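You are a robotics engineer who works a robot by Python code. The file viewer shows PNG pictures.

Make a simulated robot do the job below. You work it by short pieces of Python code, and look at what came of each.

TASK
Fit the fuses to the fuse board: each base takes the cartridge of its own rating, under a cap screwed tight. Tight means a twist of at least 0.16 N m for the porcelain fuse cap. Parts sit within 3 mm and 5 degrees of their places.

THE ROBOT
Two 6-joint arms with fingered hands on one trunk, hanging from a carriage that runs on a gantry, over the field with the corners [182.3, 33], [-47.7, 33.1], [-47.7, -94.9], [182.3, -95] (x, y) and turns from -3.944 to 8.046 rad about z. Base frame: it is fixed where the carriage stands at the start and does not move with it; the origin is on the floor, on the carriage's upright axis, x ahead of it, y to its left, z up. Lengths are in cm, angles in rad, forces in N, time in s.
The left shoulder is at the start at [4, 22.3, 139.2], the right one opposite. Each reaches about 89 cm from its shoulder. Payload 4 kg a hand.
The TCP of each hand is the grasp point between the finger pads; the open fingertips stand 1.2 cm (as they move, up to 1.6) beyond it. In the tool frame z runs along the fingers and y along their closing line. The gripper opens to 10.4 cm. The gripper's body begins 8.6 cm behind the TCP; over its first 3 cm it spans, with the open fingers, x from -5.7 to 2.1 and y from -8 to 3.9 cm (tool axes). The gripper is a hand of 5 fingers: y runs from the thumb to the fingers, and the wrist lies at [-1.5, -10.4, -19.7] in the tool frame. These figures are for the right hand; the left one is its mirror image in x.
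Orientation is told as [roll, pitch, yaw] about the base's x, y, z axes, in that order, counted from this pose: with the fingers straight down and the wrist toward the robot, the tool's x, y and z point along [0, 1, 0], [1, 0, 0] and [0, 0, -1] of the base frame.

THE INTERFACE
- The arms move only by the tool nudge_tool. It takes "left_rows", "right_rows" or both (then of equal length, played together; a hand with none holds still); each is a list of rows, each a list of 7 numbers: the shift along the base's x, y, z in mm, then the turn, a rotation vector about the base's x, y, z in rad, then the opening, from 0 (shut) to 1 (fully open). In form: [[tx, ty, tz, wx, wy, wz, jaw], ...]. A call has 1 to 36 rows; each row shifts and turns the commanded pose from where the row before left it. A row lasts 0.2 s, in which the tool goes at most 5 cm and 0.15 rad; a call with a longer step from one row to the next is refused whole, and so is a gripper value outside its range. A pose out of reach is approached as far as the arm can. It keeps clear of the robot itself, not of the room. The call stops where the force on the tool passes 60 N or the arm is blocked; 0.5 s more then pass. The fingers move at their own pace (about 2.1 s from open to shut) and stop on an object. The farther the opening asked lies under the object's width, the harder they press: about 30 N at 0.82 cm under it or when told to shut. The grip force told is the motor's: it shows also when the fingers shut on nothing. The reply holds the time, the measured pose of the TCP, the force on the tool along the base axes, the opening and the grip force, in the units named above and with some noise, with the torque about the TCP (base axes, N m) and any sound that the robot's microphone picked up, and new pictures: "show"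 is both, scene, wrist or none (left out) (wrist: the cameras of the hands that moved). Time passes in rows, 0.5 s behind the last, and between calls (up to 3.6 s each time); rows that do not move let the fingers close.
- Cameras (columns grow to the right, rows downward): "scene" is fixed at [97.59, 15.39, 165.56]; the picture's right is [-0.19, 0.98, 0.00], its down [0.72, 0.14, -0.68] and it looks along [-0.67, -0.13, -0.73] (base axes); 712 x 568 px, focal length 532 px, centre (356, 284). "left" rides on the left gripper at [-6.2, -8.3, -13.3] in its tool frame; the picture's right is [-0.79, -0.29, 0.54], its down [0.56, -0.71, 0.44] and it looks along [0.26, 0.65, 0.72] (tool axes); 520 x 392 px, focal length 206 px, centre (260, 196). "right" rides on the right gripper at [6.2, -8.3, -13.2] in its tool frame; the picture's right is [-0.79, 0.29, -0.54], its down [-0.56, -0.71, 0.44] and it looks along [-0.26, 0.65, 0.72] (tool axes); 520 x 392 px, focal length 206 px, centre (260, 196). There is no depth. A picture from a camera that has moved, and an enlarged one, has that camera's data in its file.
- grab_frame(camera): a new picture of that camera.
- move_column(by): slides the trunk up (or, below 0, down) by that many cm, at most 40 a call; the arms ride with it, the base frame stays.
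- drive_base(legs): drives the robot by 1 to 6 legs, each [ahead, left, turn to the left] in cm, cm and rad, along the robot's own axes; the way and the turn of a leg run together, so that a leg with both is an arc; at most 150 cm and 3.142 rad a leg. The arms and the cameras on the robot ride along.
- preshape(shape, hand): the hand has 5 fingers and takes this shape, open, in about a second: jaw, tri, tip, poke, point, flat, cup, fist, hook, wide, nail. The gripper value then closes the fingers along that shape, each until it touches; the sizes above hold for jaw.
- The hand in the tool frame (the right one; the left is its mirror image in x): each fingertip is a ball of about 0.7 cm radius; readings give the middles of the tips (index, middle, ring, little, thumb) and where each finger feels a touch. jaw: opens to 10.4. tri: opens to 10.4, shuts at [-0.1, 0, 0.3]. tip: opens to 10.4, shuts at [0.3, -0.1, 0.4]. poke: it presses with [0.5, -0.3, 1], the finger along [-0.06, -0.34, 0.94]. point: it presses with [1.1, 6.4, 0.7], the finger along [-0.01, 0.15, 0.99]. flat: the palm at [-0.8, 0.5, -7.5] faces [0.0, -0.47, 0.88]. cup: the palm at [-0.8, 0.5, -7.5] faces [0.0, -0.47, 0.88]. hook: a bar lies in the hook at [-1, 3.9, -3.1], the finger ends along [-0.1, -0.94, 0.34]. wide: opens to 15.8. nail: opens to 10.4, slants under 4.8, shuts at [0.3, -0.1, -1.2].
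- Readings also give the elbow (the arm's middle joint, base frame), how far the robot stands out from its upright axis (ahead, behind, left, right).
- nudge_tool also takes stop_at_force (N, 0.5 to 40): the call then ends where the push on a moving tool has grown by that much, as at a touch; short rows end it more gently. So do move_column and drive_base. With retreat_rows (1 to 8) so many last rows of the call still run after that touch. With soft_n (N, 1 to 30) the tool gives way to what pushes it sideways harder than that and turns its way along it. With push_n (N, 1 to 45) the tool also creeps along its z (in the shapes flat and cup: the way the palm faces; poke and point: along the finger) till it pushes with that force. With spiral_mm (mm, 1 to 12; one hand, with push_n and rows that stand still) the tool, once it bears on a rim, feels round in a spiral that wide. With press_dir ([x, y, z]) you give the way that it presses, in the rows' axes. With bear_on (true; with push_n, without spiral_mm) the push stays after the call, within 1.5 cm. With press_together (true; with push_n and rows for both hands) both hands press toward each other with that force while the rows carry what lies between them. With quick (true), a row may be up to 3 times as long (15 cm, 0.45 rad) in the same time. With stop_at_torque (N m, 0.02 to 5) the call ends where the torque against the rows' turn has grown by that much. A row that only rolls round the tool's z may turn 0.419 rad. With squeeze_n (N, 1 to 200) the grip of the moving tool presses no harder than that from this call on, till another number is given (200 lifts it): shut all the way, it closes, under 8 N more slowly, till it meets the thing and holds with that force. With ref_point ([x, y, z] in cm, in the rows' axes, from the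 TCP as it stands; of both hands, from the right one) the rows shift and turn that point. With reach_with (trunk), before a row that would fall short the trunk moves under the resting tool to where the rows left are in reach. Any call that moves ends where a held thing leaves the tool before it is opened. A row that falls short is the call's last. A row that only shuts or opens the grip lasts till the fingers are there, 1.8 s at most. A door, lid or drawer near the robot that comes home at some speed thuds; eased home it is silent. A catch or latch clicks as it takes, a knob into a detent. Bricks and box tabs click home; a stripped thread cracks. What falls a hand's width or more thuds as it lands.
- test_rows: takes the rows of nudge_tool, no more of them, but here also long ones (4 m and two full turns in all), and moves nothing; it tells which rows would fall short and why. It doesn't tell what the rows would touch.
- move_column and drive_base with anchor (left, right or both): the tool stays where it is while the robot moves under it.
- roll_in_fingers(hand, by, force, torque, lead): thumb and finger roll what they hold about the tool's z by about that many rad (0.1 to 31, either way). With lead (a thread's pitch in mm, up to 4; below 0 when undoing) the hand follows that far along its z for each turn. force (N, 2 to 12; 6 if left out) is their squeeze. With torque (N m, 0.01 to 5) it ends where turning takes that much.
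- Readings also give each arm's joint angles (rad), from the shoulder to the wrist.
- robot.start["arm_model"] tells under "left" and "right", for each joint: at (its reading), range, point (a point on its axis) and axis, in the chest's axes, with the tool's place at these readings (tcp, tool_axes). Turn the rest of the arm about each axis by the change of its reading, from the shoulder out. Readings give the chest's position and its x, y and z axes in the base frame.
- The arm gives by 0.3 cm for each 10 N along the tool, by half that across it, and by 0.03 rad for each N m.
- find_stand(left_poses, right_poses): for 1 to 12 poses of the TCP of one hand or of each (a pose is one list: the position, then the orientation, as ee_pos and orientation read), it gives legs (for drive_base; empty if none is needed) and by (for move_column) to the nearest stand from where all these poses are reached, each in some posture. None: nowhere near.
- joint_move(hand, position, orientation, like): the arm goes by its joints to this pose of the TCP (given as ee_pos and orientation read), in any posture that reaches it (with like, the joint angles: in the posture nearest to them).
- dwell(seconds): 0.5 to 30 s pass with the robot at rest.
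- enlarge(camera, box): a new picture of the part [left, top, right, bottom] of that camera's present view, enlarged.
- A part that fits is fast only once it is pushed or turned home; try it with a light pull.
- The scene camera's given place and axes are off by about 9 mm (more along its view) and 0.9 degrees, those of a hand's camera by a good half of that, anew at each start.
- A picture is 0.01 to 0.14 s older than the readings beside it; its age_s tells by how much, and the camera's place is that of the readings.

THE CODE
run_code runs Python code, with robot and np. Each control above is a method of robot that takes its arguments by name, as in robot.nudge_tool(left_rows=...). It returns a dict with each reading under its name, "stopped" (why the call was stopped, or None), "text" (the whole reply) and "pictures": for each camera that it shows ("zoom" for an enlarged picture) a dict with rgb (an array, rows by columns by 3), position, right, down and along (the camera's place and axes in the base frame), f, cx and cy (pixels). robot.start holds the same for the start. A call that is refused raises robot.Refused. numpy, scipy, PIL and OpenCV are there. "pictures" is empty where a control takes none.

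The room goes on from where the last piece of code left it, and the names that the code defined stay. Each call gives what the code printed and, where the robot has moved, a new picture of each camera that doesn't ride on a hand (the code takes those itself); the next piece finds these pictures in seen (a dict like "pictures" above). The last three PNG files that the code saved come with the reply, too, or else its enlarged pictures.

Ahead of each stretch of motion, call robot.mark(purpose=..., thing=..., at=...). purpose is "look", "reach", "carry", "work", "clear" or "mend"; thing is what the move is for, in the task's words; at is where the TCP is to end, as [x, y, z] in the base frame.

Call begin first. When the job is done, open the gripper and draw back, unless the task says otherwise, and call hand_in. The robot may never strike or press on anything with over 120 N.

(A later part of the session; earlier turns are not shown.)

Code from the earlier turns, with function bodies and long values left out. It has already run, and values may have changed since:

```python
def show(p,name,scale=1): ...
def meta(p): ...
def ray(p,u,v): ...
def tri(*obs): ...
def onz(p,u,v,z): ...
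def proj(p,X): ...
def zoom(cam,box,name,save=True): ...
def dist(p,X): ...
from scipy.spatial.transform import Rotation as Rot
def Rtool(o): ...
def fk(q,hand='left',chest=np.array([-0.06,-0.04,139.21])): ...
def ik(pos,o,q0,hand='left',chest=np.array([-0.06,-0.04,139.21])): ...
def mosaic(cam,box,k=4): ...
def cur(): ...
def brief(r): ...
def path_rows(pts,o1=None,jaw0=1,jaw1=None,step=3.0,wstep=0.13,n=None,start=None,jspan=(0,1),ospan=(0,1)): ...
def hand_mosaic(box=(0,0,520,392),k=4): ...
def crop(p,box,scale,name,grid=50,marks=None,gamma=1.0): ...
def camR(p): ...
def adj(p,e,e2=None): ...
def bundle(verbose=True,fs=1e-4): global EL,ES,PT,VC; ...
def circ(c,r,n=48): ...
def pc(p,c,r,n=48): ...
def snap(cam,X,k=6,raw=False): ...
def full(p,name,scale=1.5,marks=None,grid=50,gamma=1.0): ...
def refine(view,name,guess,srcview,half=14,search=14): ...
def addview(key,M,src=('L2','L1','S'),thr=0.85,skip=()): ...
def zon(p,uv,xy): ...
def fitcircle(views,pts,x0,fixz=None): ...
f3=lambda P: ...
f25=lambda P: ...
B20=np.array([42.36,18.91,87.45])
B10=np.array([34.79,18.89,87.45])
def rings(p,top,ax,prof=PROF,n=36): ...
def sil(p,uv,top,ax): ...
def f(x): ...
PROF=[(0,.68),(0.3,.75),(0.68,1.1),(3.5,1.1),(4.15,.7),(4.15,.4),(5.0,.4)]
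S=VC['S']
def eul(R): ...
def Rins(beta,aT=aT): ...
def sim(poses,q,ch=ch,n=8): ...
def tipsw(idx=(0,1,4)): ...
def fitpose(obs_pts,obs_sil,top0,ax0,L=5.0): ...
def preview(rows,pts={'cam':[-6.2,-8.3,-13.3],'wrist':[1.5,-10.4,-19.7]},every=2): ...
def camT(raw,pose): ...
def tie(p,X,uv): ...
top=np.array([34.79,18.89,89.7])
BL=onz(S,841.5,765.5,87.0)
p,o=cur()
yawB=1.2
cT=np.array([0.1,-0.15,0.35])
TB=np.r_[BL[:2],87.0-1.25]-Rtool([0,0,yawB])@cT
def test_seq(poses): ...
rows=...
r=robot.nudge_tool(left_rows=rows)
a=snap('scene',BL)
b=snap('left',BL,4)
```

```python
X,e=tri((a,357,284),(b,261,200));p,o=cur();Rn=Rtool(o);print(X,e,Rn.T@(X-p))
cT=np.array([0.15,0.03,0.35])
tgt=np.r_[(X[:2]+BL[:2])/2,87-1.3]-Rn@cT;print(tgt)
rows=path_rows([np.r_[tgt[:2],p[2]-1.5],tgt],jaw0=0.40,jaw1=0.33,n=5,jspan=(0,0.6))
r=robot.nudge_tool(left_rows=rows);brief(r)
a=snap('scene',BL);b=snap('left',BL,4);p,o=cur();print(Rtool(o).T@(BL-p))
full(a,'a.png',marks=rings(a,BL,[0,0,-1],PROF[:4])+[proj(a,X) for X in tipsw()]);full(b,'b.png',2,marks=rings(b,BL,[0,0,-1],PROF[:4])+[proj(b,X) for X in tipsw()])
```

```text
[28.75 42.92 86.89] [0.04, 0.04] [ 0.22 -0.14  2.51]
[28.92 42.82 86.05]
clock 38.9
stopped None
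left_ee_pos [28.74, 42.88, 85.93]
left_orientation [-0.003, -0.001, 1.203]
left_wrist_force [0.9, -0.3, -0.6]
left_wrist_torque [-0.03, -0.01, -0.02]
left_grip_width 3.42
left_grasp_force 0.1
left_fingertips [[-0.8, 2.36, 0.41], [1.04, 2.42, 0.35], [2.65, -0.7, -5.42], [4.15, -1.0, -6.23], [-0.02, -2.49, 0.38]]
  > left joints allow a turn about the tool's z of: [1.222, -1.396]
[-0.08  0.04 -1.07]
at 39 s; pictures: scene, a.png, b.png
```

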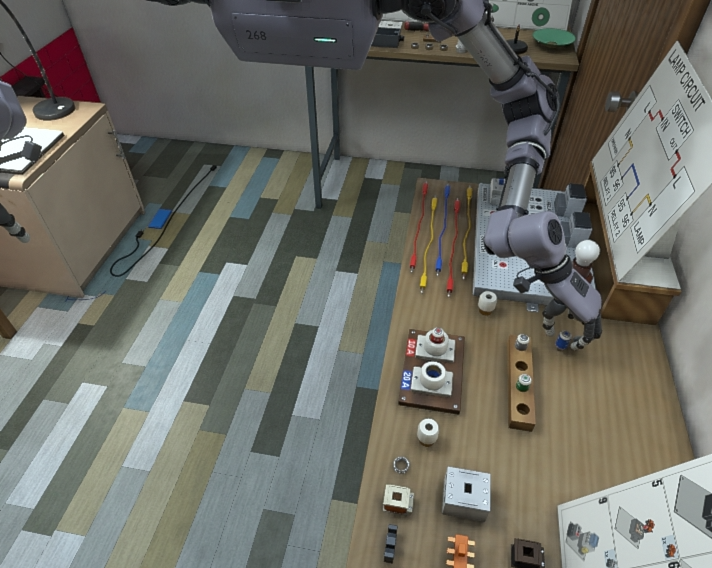

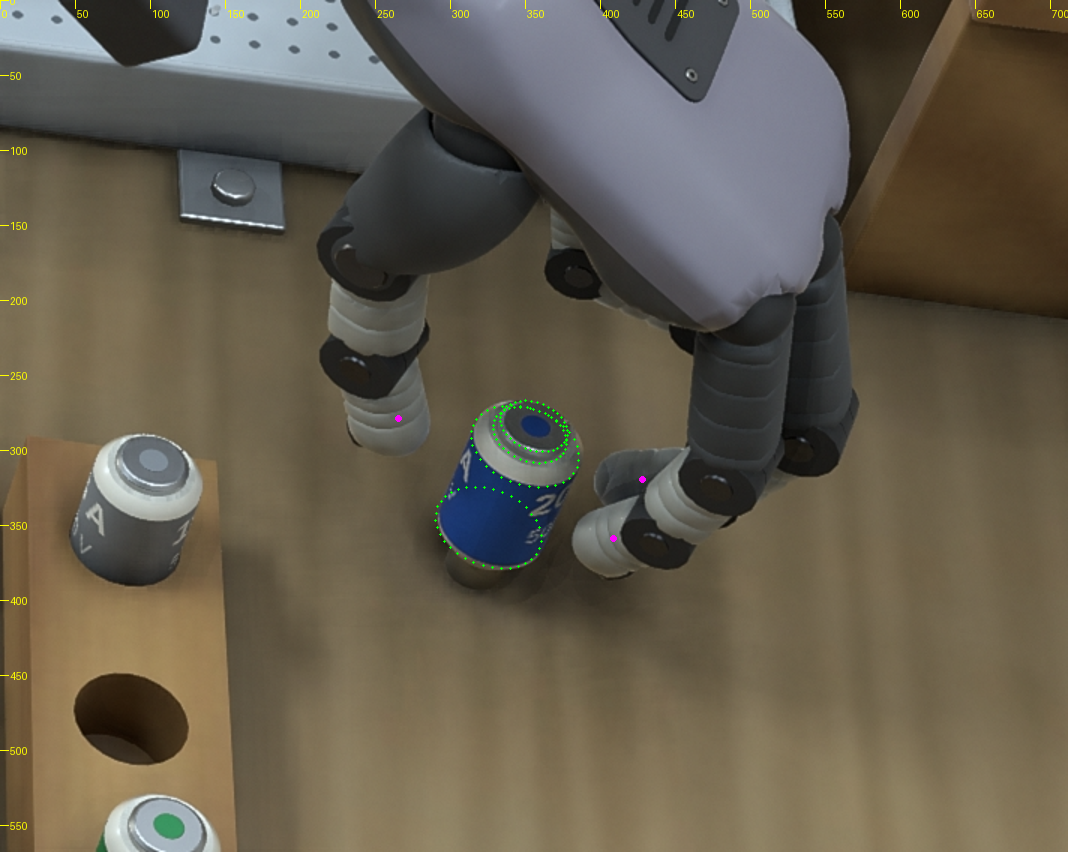

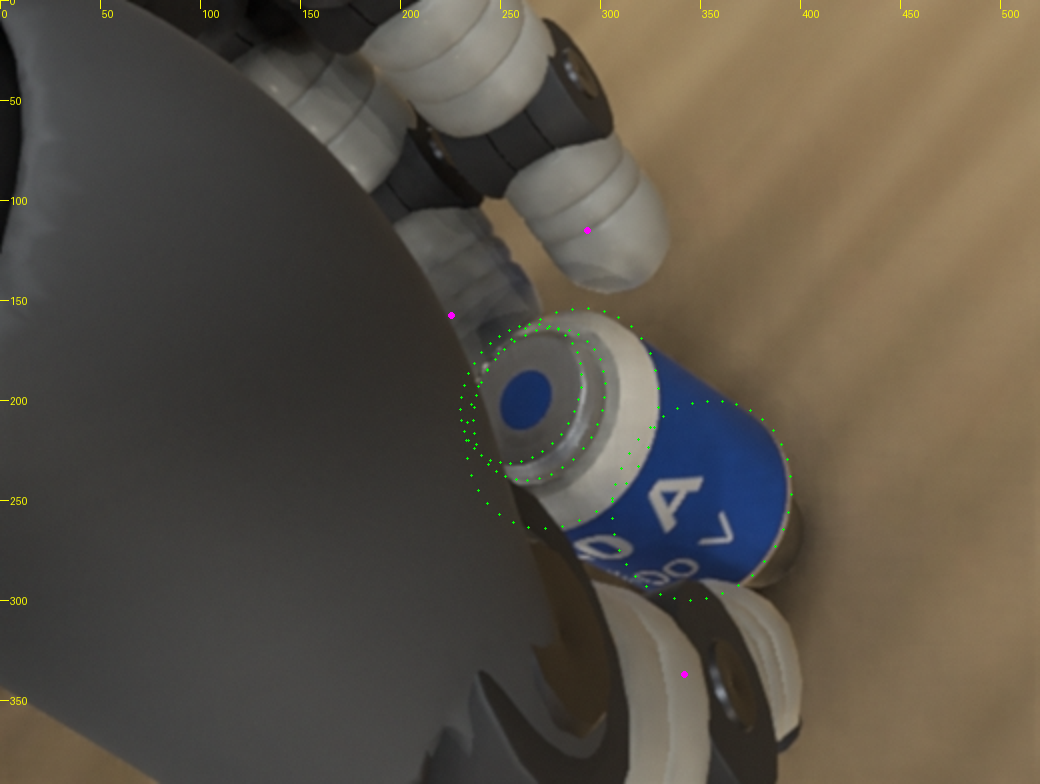

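```python
print(camT(b['raw'],b['pose']))
r=robot.nudge_tool(left_rows=[[0,0,0,0,0,0,0.0]]*4,squeeze_n=7);brief(r)
a=snap('scene',BL);b=snap('left',BL,4)
full(a,'a.png',marks=rings(a,BL,[0,0,-1],PROF[:4])+[proj(a,X) for X in tipsw()]);full(b,'b.png',2,marks=rings(b,BL,[0,0,-1],PROF[:4])+[proj(b,X) for X in tipsw()])
```

```text
(array([ -6.35,  -8.35, -13.27]), array([-0.61, -0.83, -2.46]))
clock 40.8
stopped None
left_ee_pos [28.75, 42.89, 85.93]
left_orientation [-0.003, -0.001, 1.205]
left_wrist_force [-0.8, 0.2, 0.7]
left_wrist_torque [0.0, 0.0, -0.03]
left_grip_width 1.58
left_grasp_force 7.0
left_fingertips [[-0.68, 1.41, 0.43], [1.06, 1.45, 0.44], [2.6, -0.74, -6.22], [4.21, -0.96, -6.71], [0.03, -1.6, 0.28]]
  > left_mean force: [-0.03, 0.08, 0.05]
  > left_touch: [[-0.25, 0.97, 0.45], [0.77, 0.99, 0.38], -, -, [0.0, -1.0, 0.31]]
  > left joints allow a turn about the tool's z of: [1.222, -1.396]
at 41 s; pictures: scene, a.png, b.png
```

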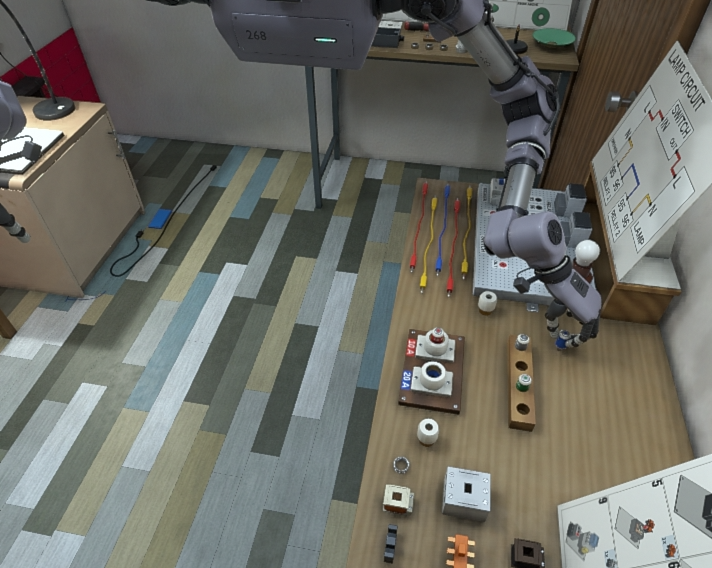

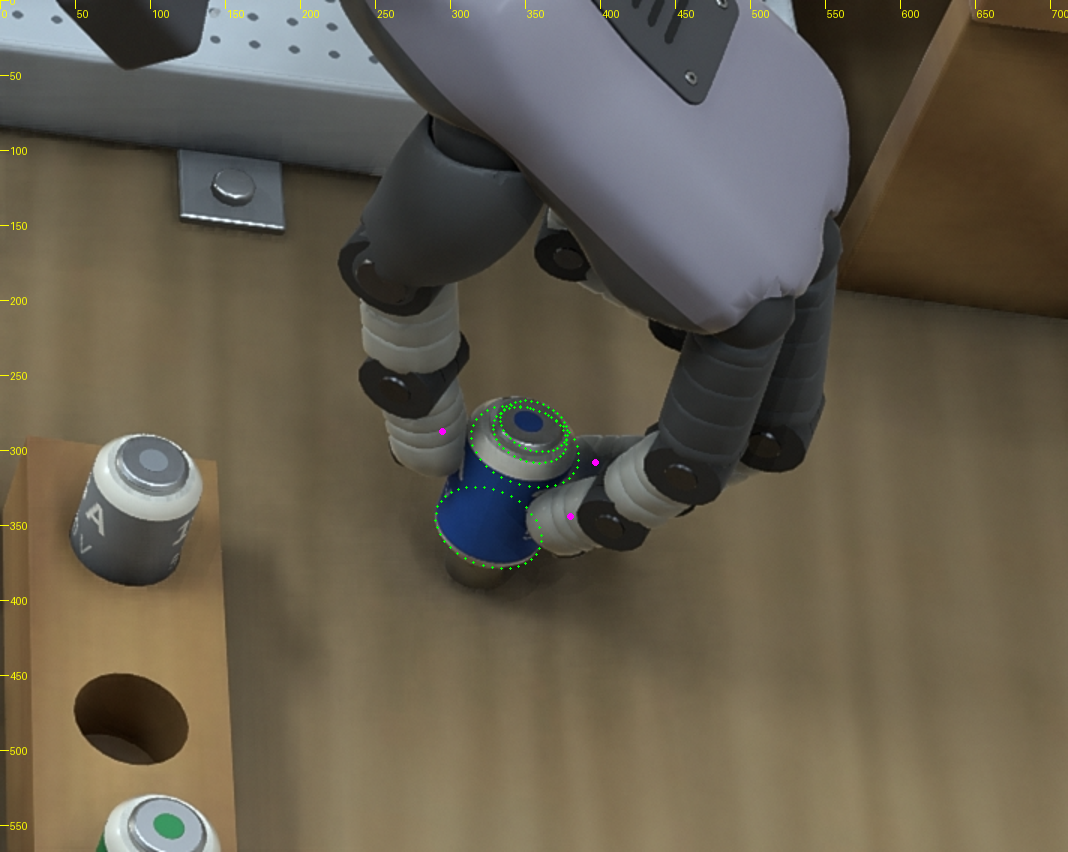

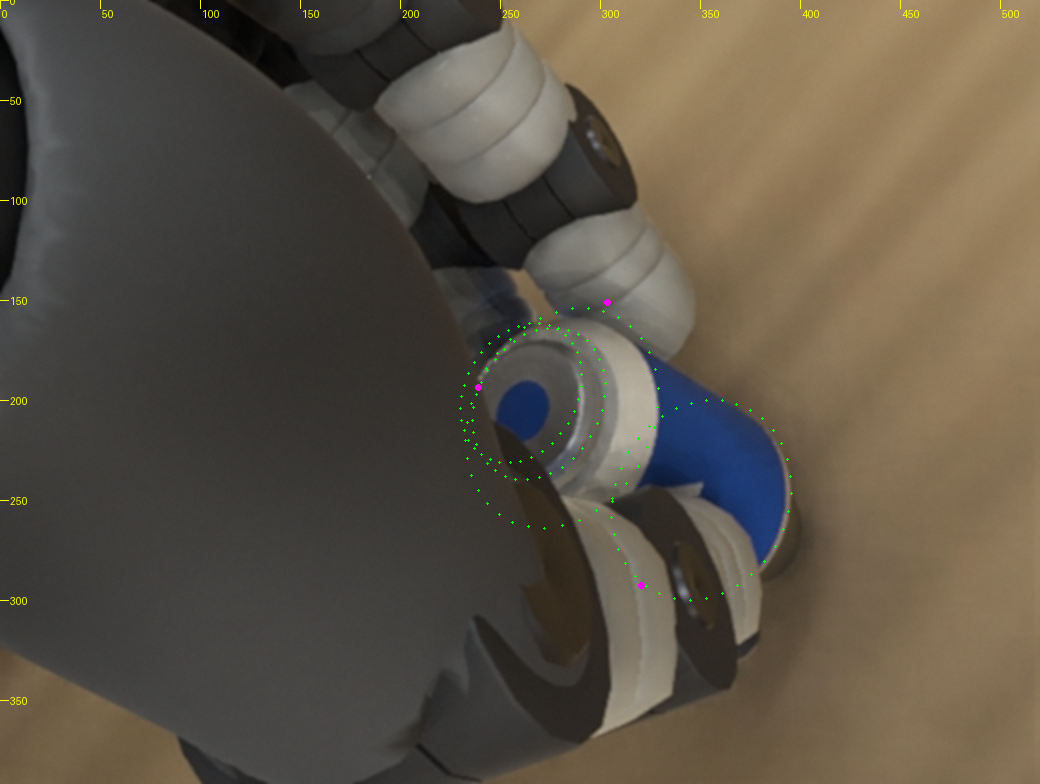

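```python
p,o=cur();Rn=Rtool(o)
cB=np.array([0.2,0.08,3.95])   # tip end in the tool frame
end=B20+[0,0,0.9]-Rn@cB;print(end)
robot.mark(purpose='carry',thing='20 A cartridge',at=(end-[0,0,3.6]).tolist())
lift=[[0,0,z,0,0,0,0.0] for z in (1.5,3,5)]
p1=p+[0,0,.95]
rows=lift+path_rows([p1+[0,0,9],p1+[2,-4,13],end+[-1,2,6],end+[0,0,4],end],jaw0=0,step=2.3,start=(p1,o))
print(len(rows),robot.test_rows(left_rows=rows)['text'].split('\n')[0])
preview(rows,{'tip':cB},2)
```

```text
[42.51 18.76 92.3 ]
24 every row is in reach
0 [28.75 42.89 86.08] [-0.52  0.67  0.    1.81 -0.08 -1.18  1.62] {'tip': [28.6, 43.0, 82.1]}
2 [28.75 42.89 86.88] [-0.54  0.7   0.    1.84 -0.07 -1.2   1.63] {'tip': [28.6, 43.0, 82.9]}
4 [28.76 42.87 87.84] [-0.56  0.73  0.    1.87 -0.05 -1.22  1.65] {'tip': [28.6, 43.0, 83.9]}
6 [28.97 42.47 90.66] [-0.61  0.83  0.    1.97  0.01 -1.28  1.72] {'tip': [28.8, 42.6, 86.7]}
8 [30.11 40.41 94.26] [-0.6   0.88  0.    2.1   0.05 -1.42  1.74] {'tip': [30.0, 40.6, 90.3]}
10 [32.01 37.05 96.33] [-0.43  0.69  0.    2.15 -0.03 -1.59  1.54] {'tip': [31.9, 37.2, 92.4]}
12 [34.15 33.31 97.29] [-0.27  0.44  0.    2.14 -0.21 -1.69  1.32] {'tip': [34.0, 33.5, 93.3]}
14 [36.35 29.5  97.57] [-0.15  0.22  0.    2.1  -0.4  -1.72  1.16] {'tip': [36.2, 29.6, 93.6]}
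16 [38.55 25.68 97.31] [-0.06  0.04  0.    2.03 -0.57 -1.68  1.07] {'tip': [38.4, 25.8, 93.4]}
18 [40.7  21.95 96.39] [-0.   -0.11  0.    1.93 -0.7  -1.62  1.04] {'tip': [40.6, 22.1, 92.4]}
20 [42.26 19.21 94.36] [ 0.02 -0.19  0.    1.82 -0.78 -1.54  1.08] {'tip': [42.1, 19.4, 90.4]}
22 [42.5  18.77 92.54] [ 0.01 -0.19  0.    1.77 -0.79 -1.5   1.13] {'tip': [42.4, 18.9, 88.6]}
23 [42.51 18.76 92.3 ] [ 0.01 -0.19  0.    1.76 -0.79 -1.49  1.13] {'tip': [42.4, 18.9, 88.4]}
at 41 s; pictures: scene
```

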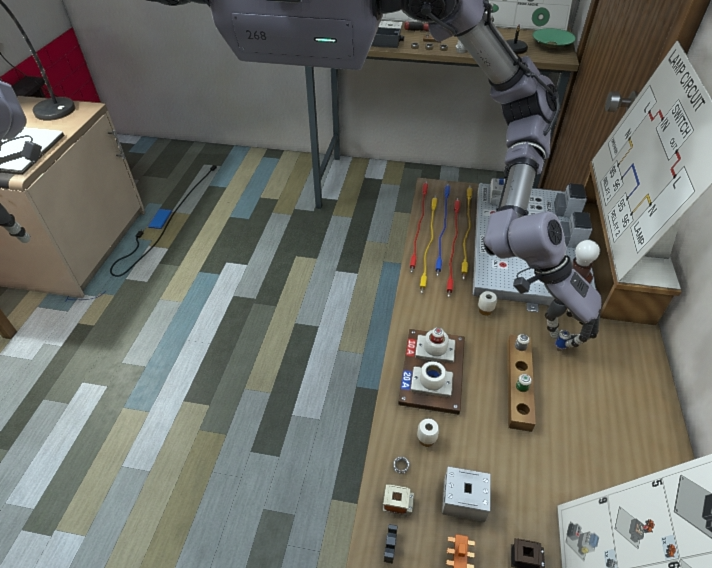

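```python
rows=lift+path_rows([p1+[0,0,8],p1+[2,-4,10.5],end+[-1,2,3],end+[0,0,2.5],end],jaw0=0,step=2.3,start=(p1,o))
t=robot.test_rows(left_rows=rows)['text'].split('\n')[0];print(len(rows),t)
assert t.startswith('every')
r=robot.nudge_tool(left_rows=rows);brief(r)
p,o=cur();Rn=Rtool(o);tip=p+Rn@cB;top=tip+[0,0,5]
PROFB=PROF[:5]+[(4.15,.6),(5,.6)]
a=snap('scene',B20+[0,0,2.5]);b=snap('left',B20+[0,0,2.5],3.5)
full(a,'a.png',marks=rings(a,top,[0,0,-1],PROFB)+[pc(a,B20,1.45)]);full(b,'b.png',2,marks=rings(b,top,[0,0,-1],PROFB)+[pc(b,B20,1.45)])
```

```text
23 every row is in reach
clock 45.7
stopped None
left_ee_pos [42.64, 18.84, 92.47]
left_orientation [-0.003, -0.003, 1.205]
left_wrist_force [-0.1, 0.1, -0.5]
left_wrist_torque [0.01, 0.02, 0.01]
left_grip_width 1.57
left_grasp_force 6.8
left_fingertips [[-0.68, 1.41, 0.43], [1.06, 1.45, 0.44], [2.7, -0.46, -6.55], [4.34, -0.7, -6.92], [0.03, -1.6, 0.28]]
  > left_touch: [[-0.33, 0.98, 0.38], [0.76, 1.0, 0.39], -, -, [-0.02, -0.91, 0.32]]
  > left joints allow a turn about the tool's z of: [2.967, -0.873]
at 46 s; pictures: scene, a.png, b.png
```

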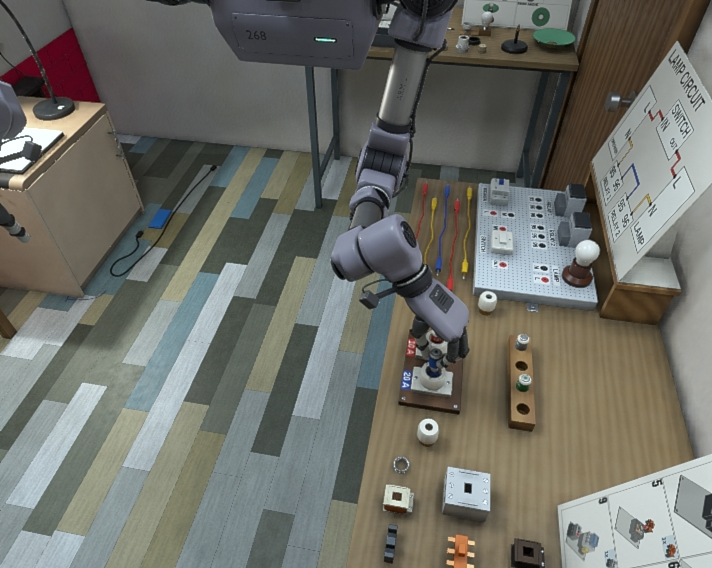

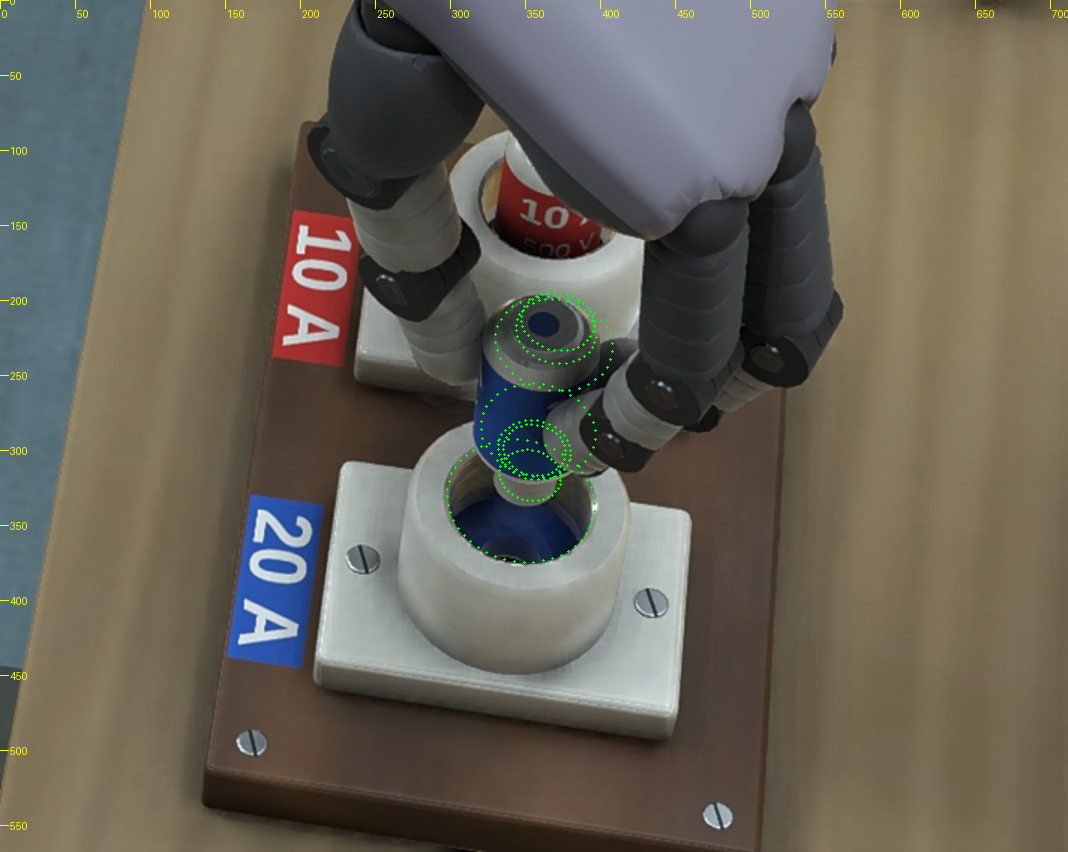

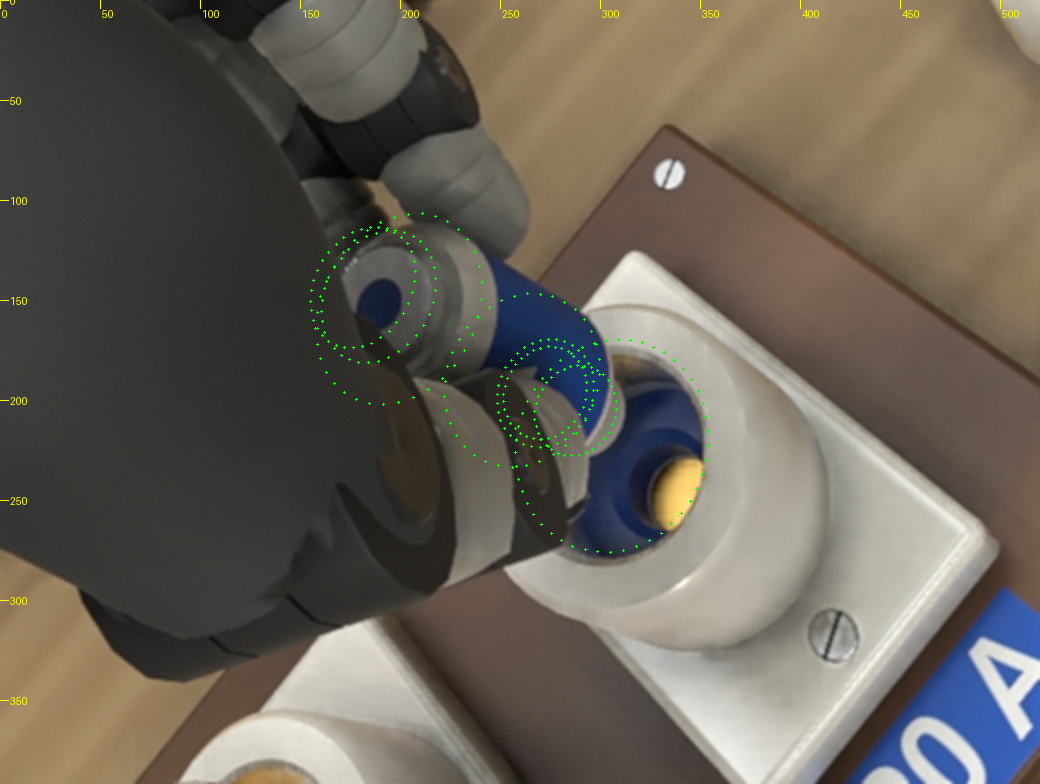

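```python
print(proj(b,B20),proj(b,PT['A']),proj(a,B20),proj(a,PT['A']))
bt=tie(b,PT['A'],(335,87));print(bt['position']-b['position'])
top2,ax2,res=fitpose([(a,0,(362.5,216)),(a,5,(351.5,319)),(bt,0,(189,152))],[(a,1.1,(321.5,238)),(a,1.1,(316,280)),(a,1.1,(400.5,235)),(bt,1.1,(250,129)),(bt,1.1,(290,153)),(bt,0.6,(305,183.5))],top,[0,0,-1])
print(top2,ax2,top2+5*ax2,res)
full(a,'a.png',marks=rings(a,top2,ax2,PROFB)+[pc(a,B20,1.45)]);full(bt,'b.png',2,marks=rings(bt,top2,ax2,PROFB)+[pc(bt,B20,1.45)])
```

```text
[304.15 221.27] [336.63  83.6 ] [347.3  333.55] [478.65 543.35]
[0.13 0.02 0.02]
[42.63 18.72 93.59] [ 0.02  0.04 -1.  ] [42.72 18.94 88.59] [-0.01 -0.02 -0.    0.07 -0.04 -0.04 -0.03  0.02  0.02 -0.01  0.02  0.05
 -0.   -0.  ]
at 46 s; pictures: a.png, b.png
```

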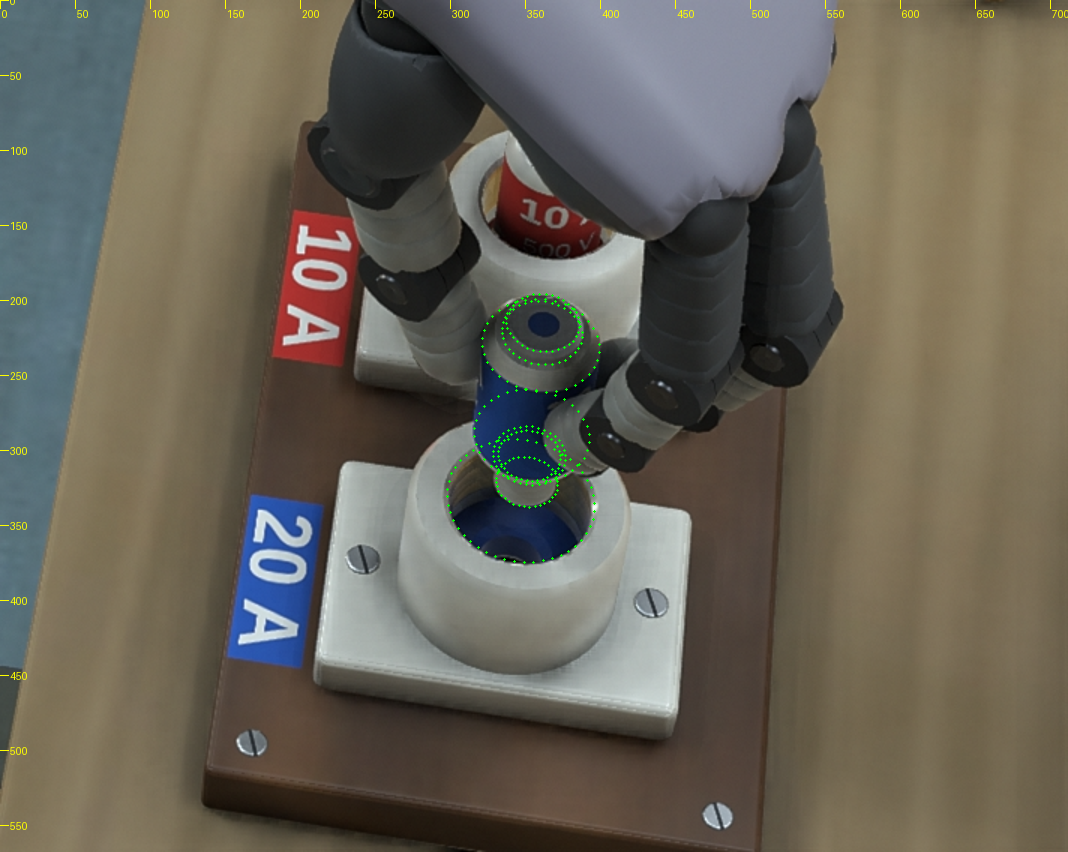

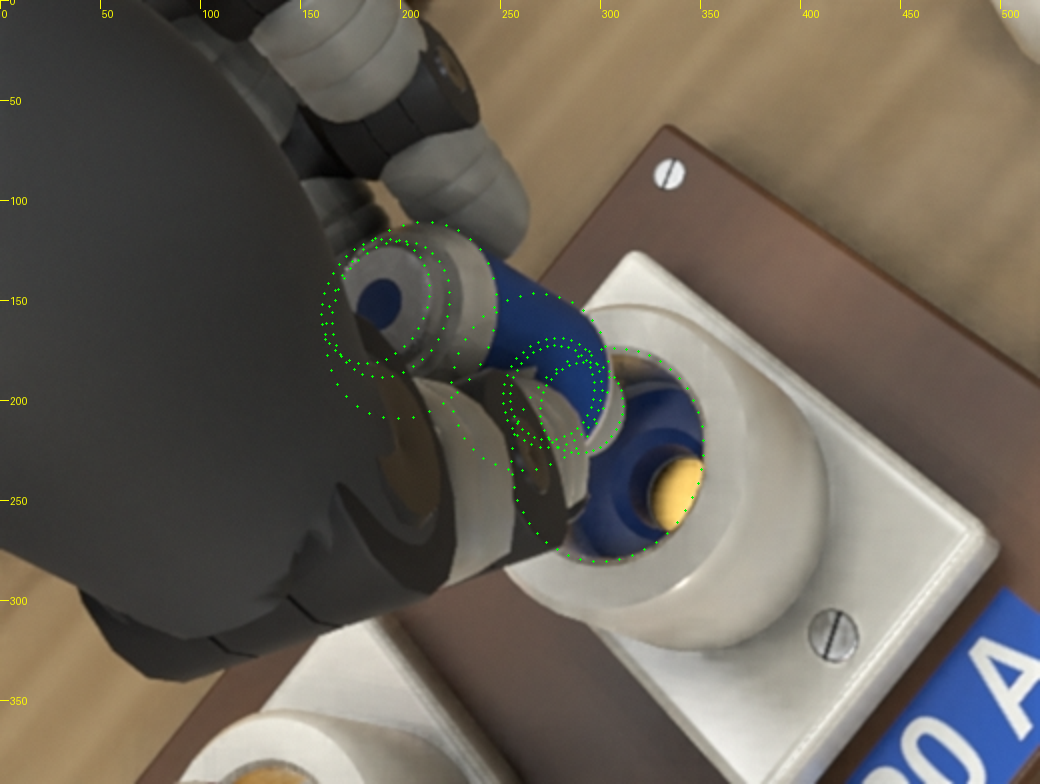

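```python
rows=[[-1.4,0.7,-2,-.02,.01,0,0],[-1.4,0.7,-5,-.02,.01,0,0]]+[[0,0,-z,0,0,0,0] for z in (5,5,5,5,4,3,2.5,2,1)]
r=robot.nudge_tool(left_rows=rows,stop_at_force=2.5);brief(r)
top=np.r_[B20[:2],89.68]
a=snap('scene',B20+[0,0,2]);b=snap('left',B20+[0,0,1.5],3.5)
full(a,'a.png',marks=rings(a,top,[0,0,-1],PROF[:3])+[pc(a,B20,1.45)]);full(b,'b.png',2,marks=rings(b,top,[0,0,-1],PROF[:3])+[pc(b,B20,1.45)])
```

```text
clock 48.5
stopped stopped in row 11 (left hand): the force on the tool changed by as much as was asked; the commanded pose now lies on the row's line, as far along as the tool got
left_ee_pos [42.29, 18.98, 88.68]
left_orientation [0.004, 0.044, 1.205]
left_wrist_force [-0.5, -0.6, 0.5]
left_wrist_torque [0.0, -0.03, 0.0]
left_grip_width 1.57
left_grasp_force 6.8
left_fingertips [[-0.68, 1.41, 0.43], [1.08, 1.57, 0.28], [2.7, -0.46, -6.55], [4.34, -0.7, -6.92], [0.03, -1.6, 0.28]]
  > left_touch: [[-0.54, 1.07, 0.58], [0.85, 1.03, 0.4], -, -, [0.02, -1.01, 0.25]]
  > left joints allow a turn about the tool's z of: [3.142, -0.873]
  > stopped in row 11 (left hand): the force on the tool changed by as much as was asked; the commanded pose now lies on the row's line, as far along as the tool got
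at 48 s; pictures: scene, a.png, b.png
```

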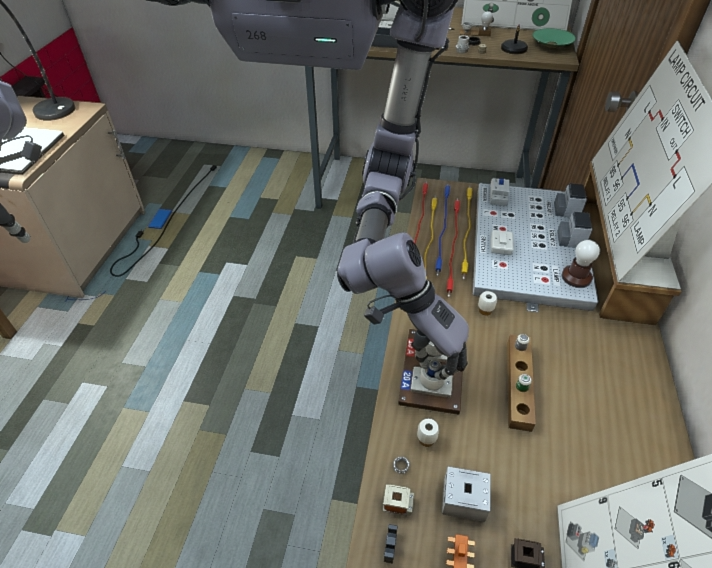

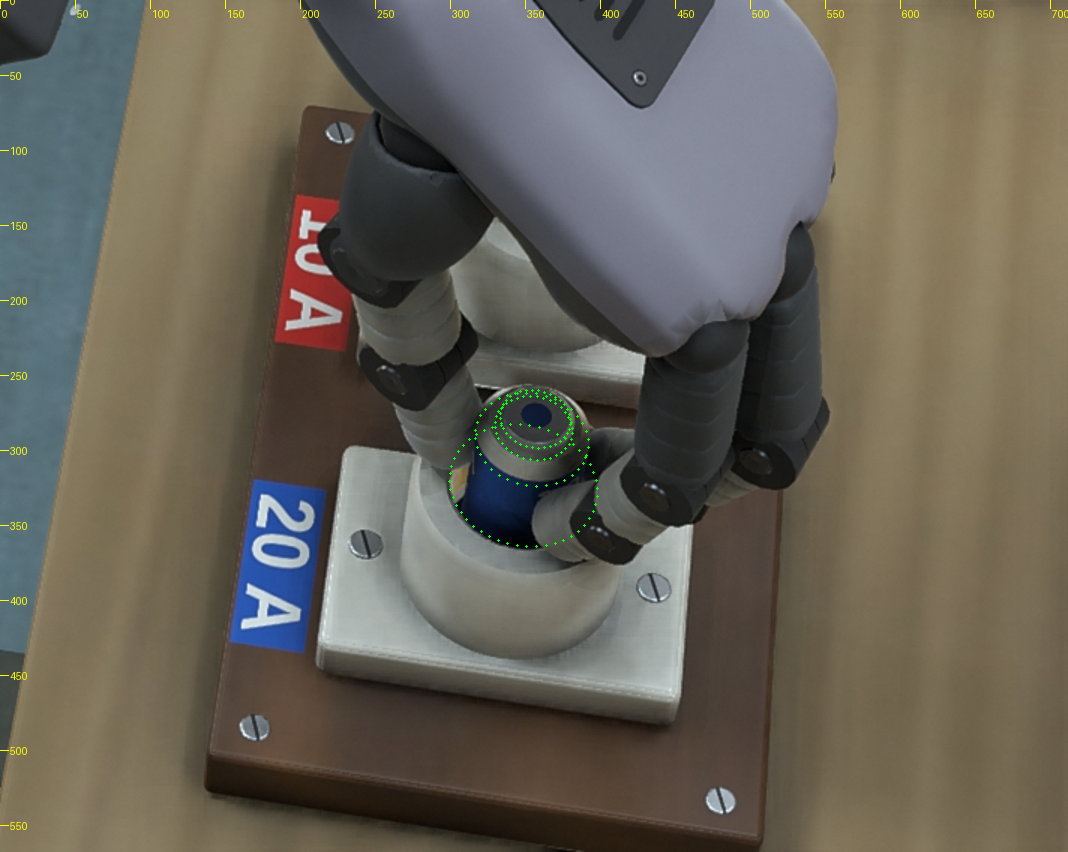

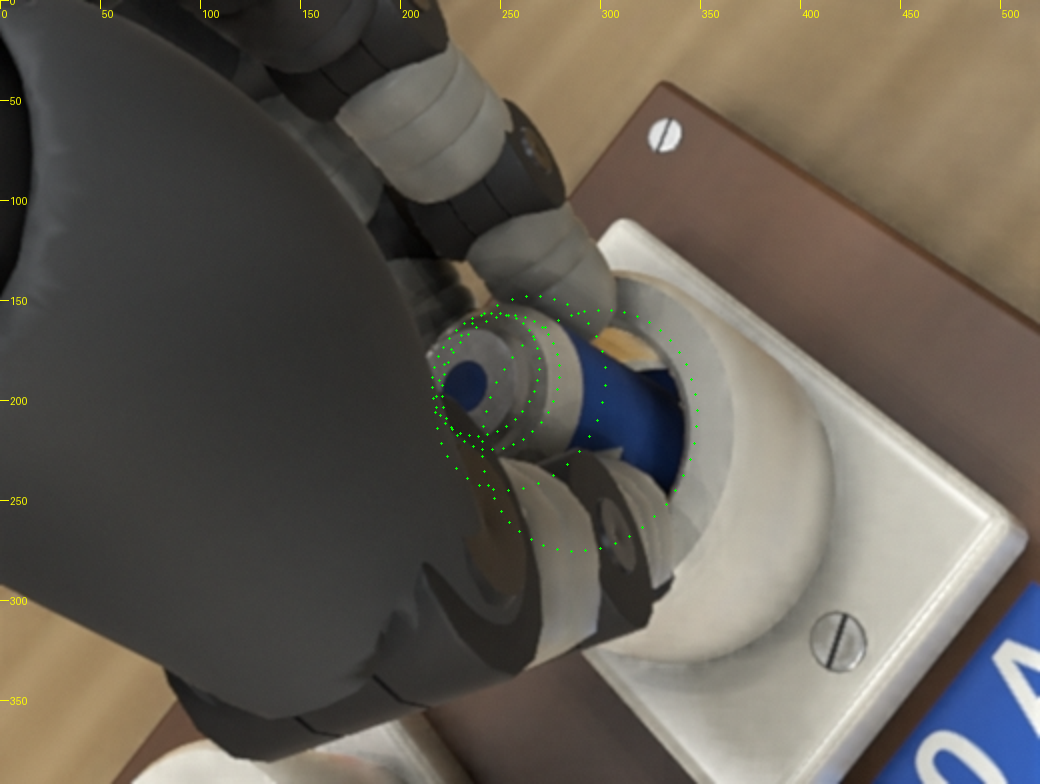

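```python
robot.mark(purpose='clear',thing='20 A cartridge',at=[42.3,19,92])
r=robot.nudge_tool(left_rows=[[0,0,0,0,0,0,0.42]]);brief(r)
a=snap('scene',B20+[0,0,2]);b=snap('left',B20+[0,0,1.5],3.5)
full(a,'a.png',marks=rings(a,top,[0,0,-1],PROF[:3])+[pc(a,B20,1.45)]);full(b,'b.png',2,marks=rings(b,top,[0,0,-1],PROF[:3])+[pc(b,B20,1.45),proj(b,PT['A'])])
CAP=[(0,.62),(0,1.48),(0.55,1.72),(2.6,1.72),(3.0,1.55),(3.0,1.33),(4.33,1.33)]
c=snap('scene',PT['cap1']-[0,0,2]);full(c,'c.png',marks=rings(c,PT['cap1'],[0,0,-1],CAP))
```

```text
clock 50.1
stopped None
left_ee_pos [42.3, 18.98, 88.66]
left_orientation [0.004, 0.044, 1.205]
left_wrist_force [-0.4, 0.1, -0.6]
left_wrist_torque [0.02, -0.02, -0.05]
left_grip_width 4.46
left_grasp_force 0.2
left_fingertips [[-0.8, 2.95, 0.46], [1.02, 2.89, 0.41], [2.64, -0.72, -5.66], [4.19, -1.03, -6.2], [0.04, -3.0, 0.26]]
  > left_mean force: [-0.51, -0.21, 0.8]
  > left joints allow a turn about the tool's z of: [3.142, -0.873]
at 50 s; pictures: scene, a.png, b.png, c.png
```

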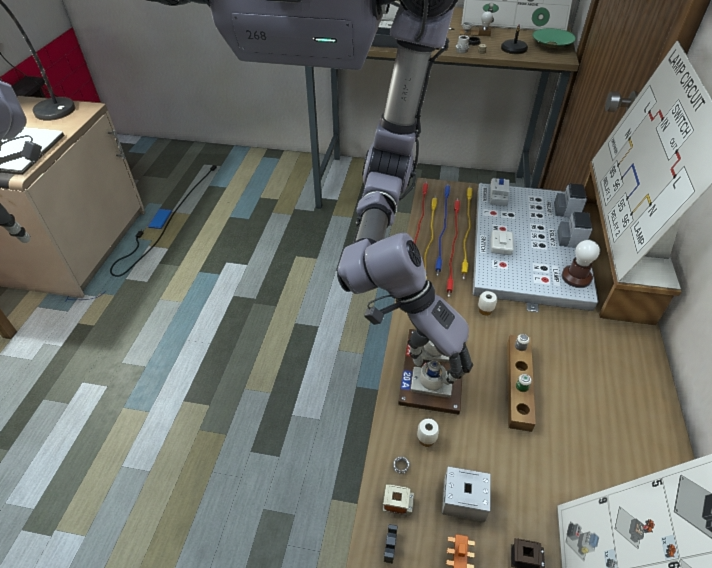

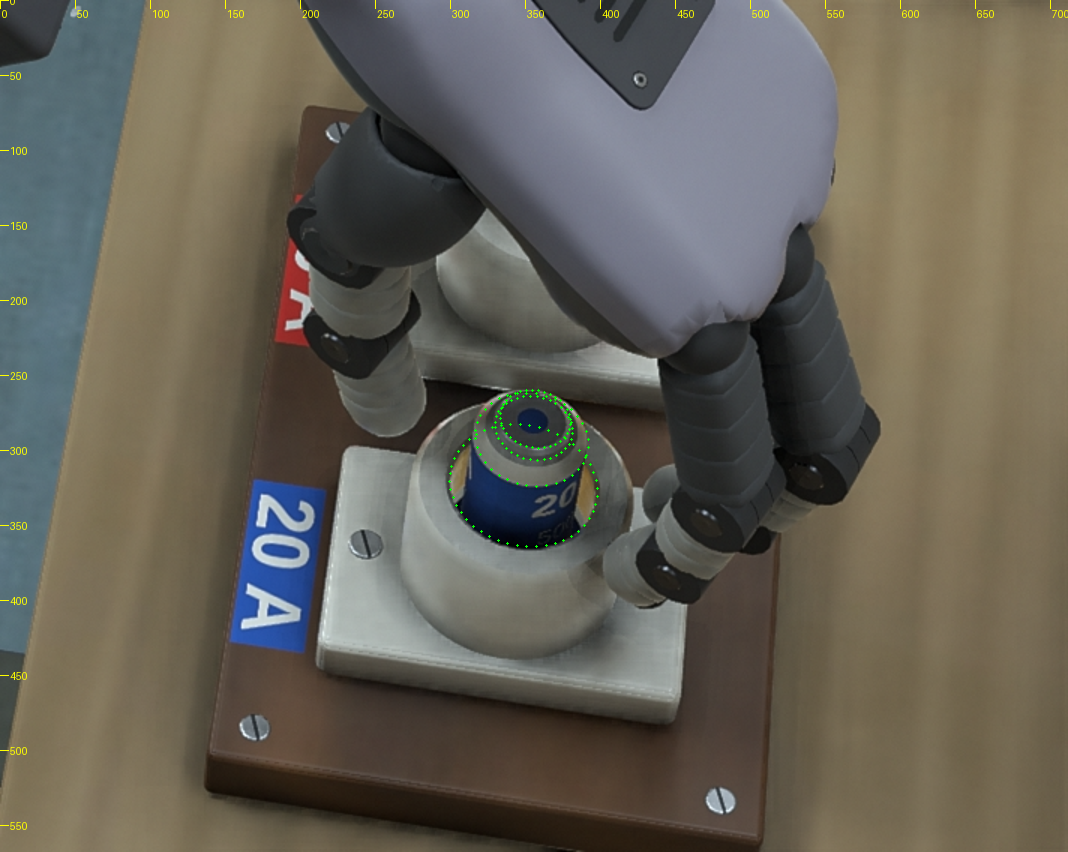

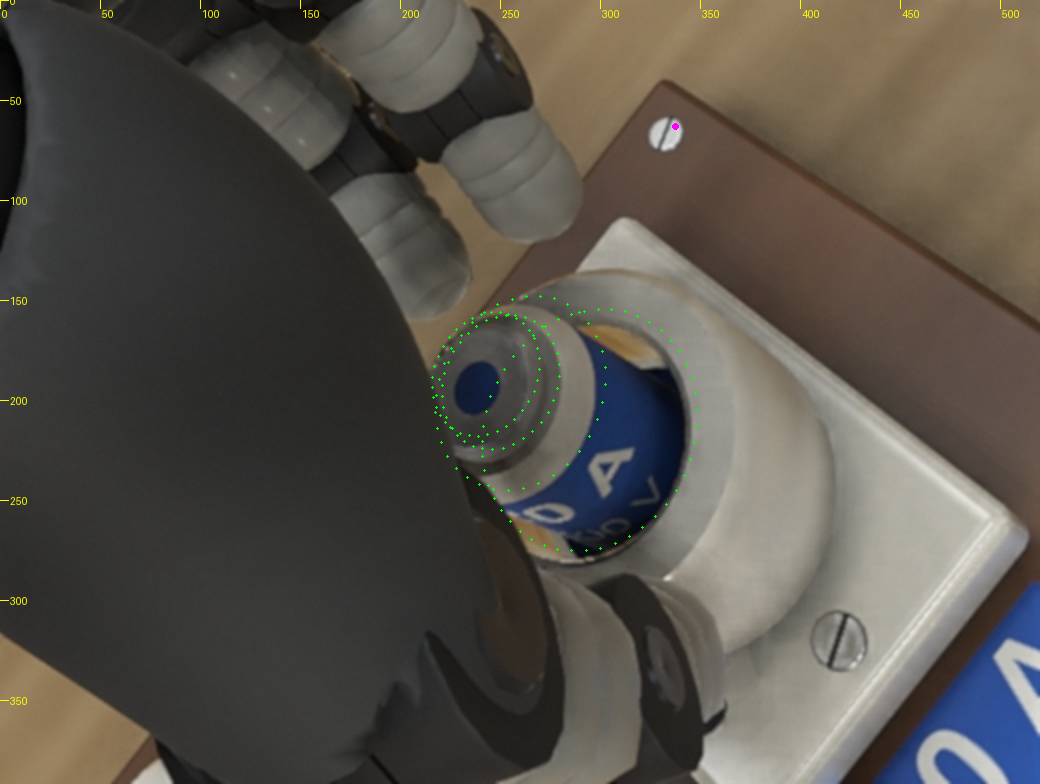

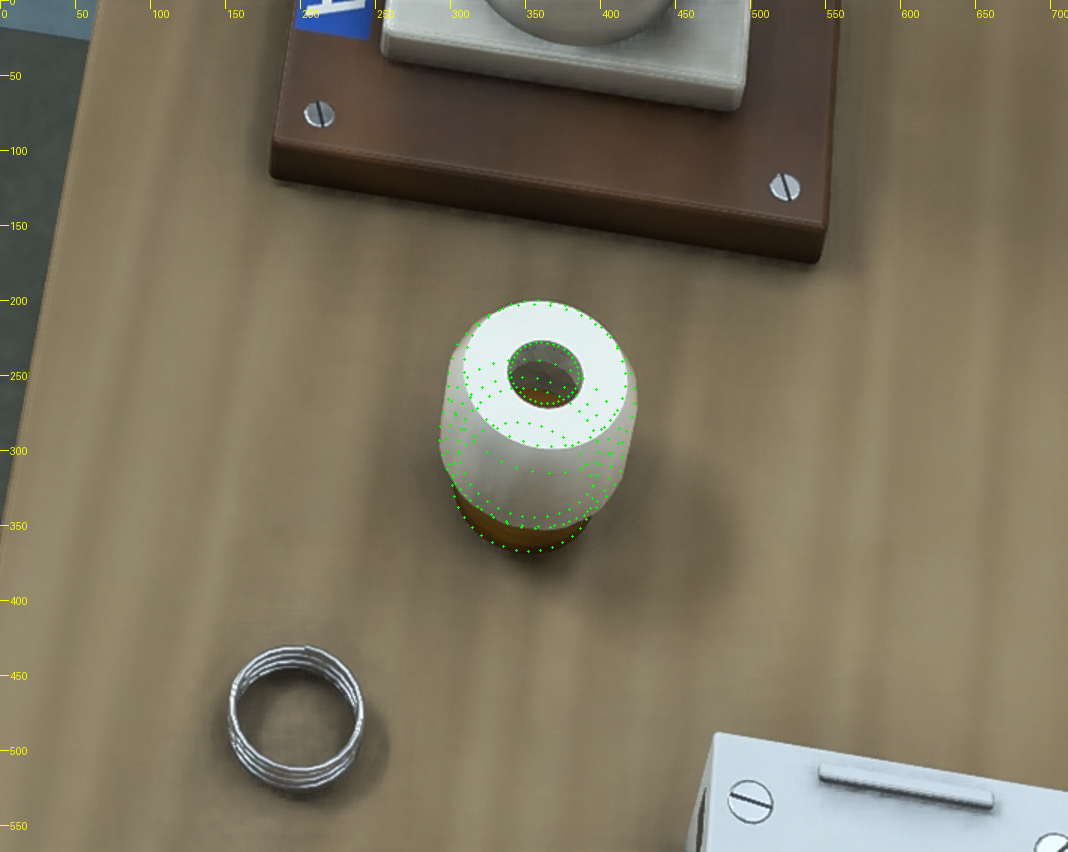

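```python
CAP=[(0,.66),(0,1.5),(0.55,1.74),(2.6,1.74),(3.0,1.6),(3.0,1.35),(4.33,1.35)]
p,o=cur();Rn=Rtool([0,0,1.2])
cC=np.array([0.14,0.04,0.37])
TC=PT['cap1']-[0,0,1.45]-Rn@cC;print(TC)
robot.mark(purpose='reach',thing='fuse cap',at=TC.tolist())
rows=path_rows([p+[0,0,5],TC+[-1,0,9],TC+[0,0,6],TC],o1=[0,0,1.2],jaw0=0.42,jaw1=0.5,step=2.0,jspan=(0,0.3))
t=robot.test_rows(left_rows=rows)['text'].split('\n')[0];print(len(rows),t);assert t.startswith('every')
preview(rows,{},2)
r=robot.nudge_tool(left_rows=rows);brief(r)
C1=PT['cap1']
a=snap('scene',C1-[0,0,1]);b=snap('left',C1-[0,0,1],3)
full(a,'a.png',marks=rings(a,C1,[0,0,-1],CAP[:3])+[proj(a,X) for X in tipsw()]);full(b,'b.png',2,marks=rings(b,C1,[0,0,-1],CAP)+[proj(b,X) for X in tipsw()])
p,o=cur();print(Rtool(o).T@(C1-p),camT(b['raw'],b['pose'])[0])
```

```text
[52.91 19.03 85.26]
12 every row is in reach
0 [42.32 18.98 89.02] [-0.   -0.15  0.    1.69 -0.71 -1.46  1.18] {}
2 [43.75 18.99 91.41] [ 0.05 -0.16  0.    1.71 -0.72 -1.51  1.14] {}
4 [47.27 19.01 92.62] [ 0.15 -0.15  0.    1.62 -0.72 -1.53  1.15] {}
6 [50.86 19.02 91.68] [ 0.25 -0.14  0.    1.46 -0.72 -1.48  1.2 ] {}
8 [52.68 19.03 88.47] [ 0.29 -0.12  0.    1.3  -0.73 -1.38  1.29] {}
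10 [52.91 19.03 85.61] [ 0.29 -0.12  0.    1.19 -0.74 -1.31  1.36] {}
11 [52.91 19.03 85.26] [ 0.29 -0.11  0.    1.18 -0.74 -1.3   1.37] {}
clock 52.9
stopped None
left_ee_pos [52.95, 18.99, 85.23]
left_orientation [0.0, -0.003, 1.198]
left_wrist_force [-0.3, -0.1, -0.4]
left_wrist_torque [0.02, 0.03, -0.05]
left_grip_width 5.12
left_grasp_force 0.0
left_fingertips [[-0.77, 3.2, 0.42], [1.05, 3.37, 0.35], [2.58, -0.66, -5.46], [4.19, -1.03, -6.2], [0.02, -3.4, 0.28]]
  > left joints allow a turn about the tool's z of: [3.142, -1.222]
[ 0.19  0.07 -1.11] [ -6.21  -8.39 -13.32]
at 53 s; pictures: scene, a.png, b.png
```

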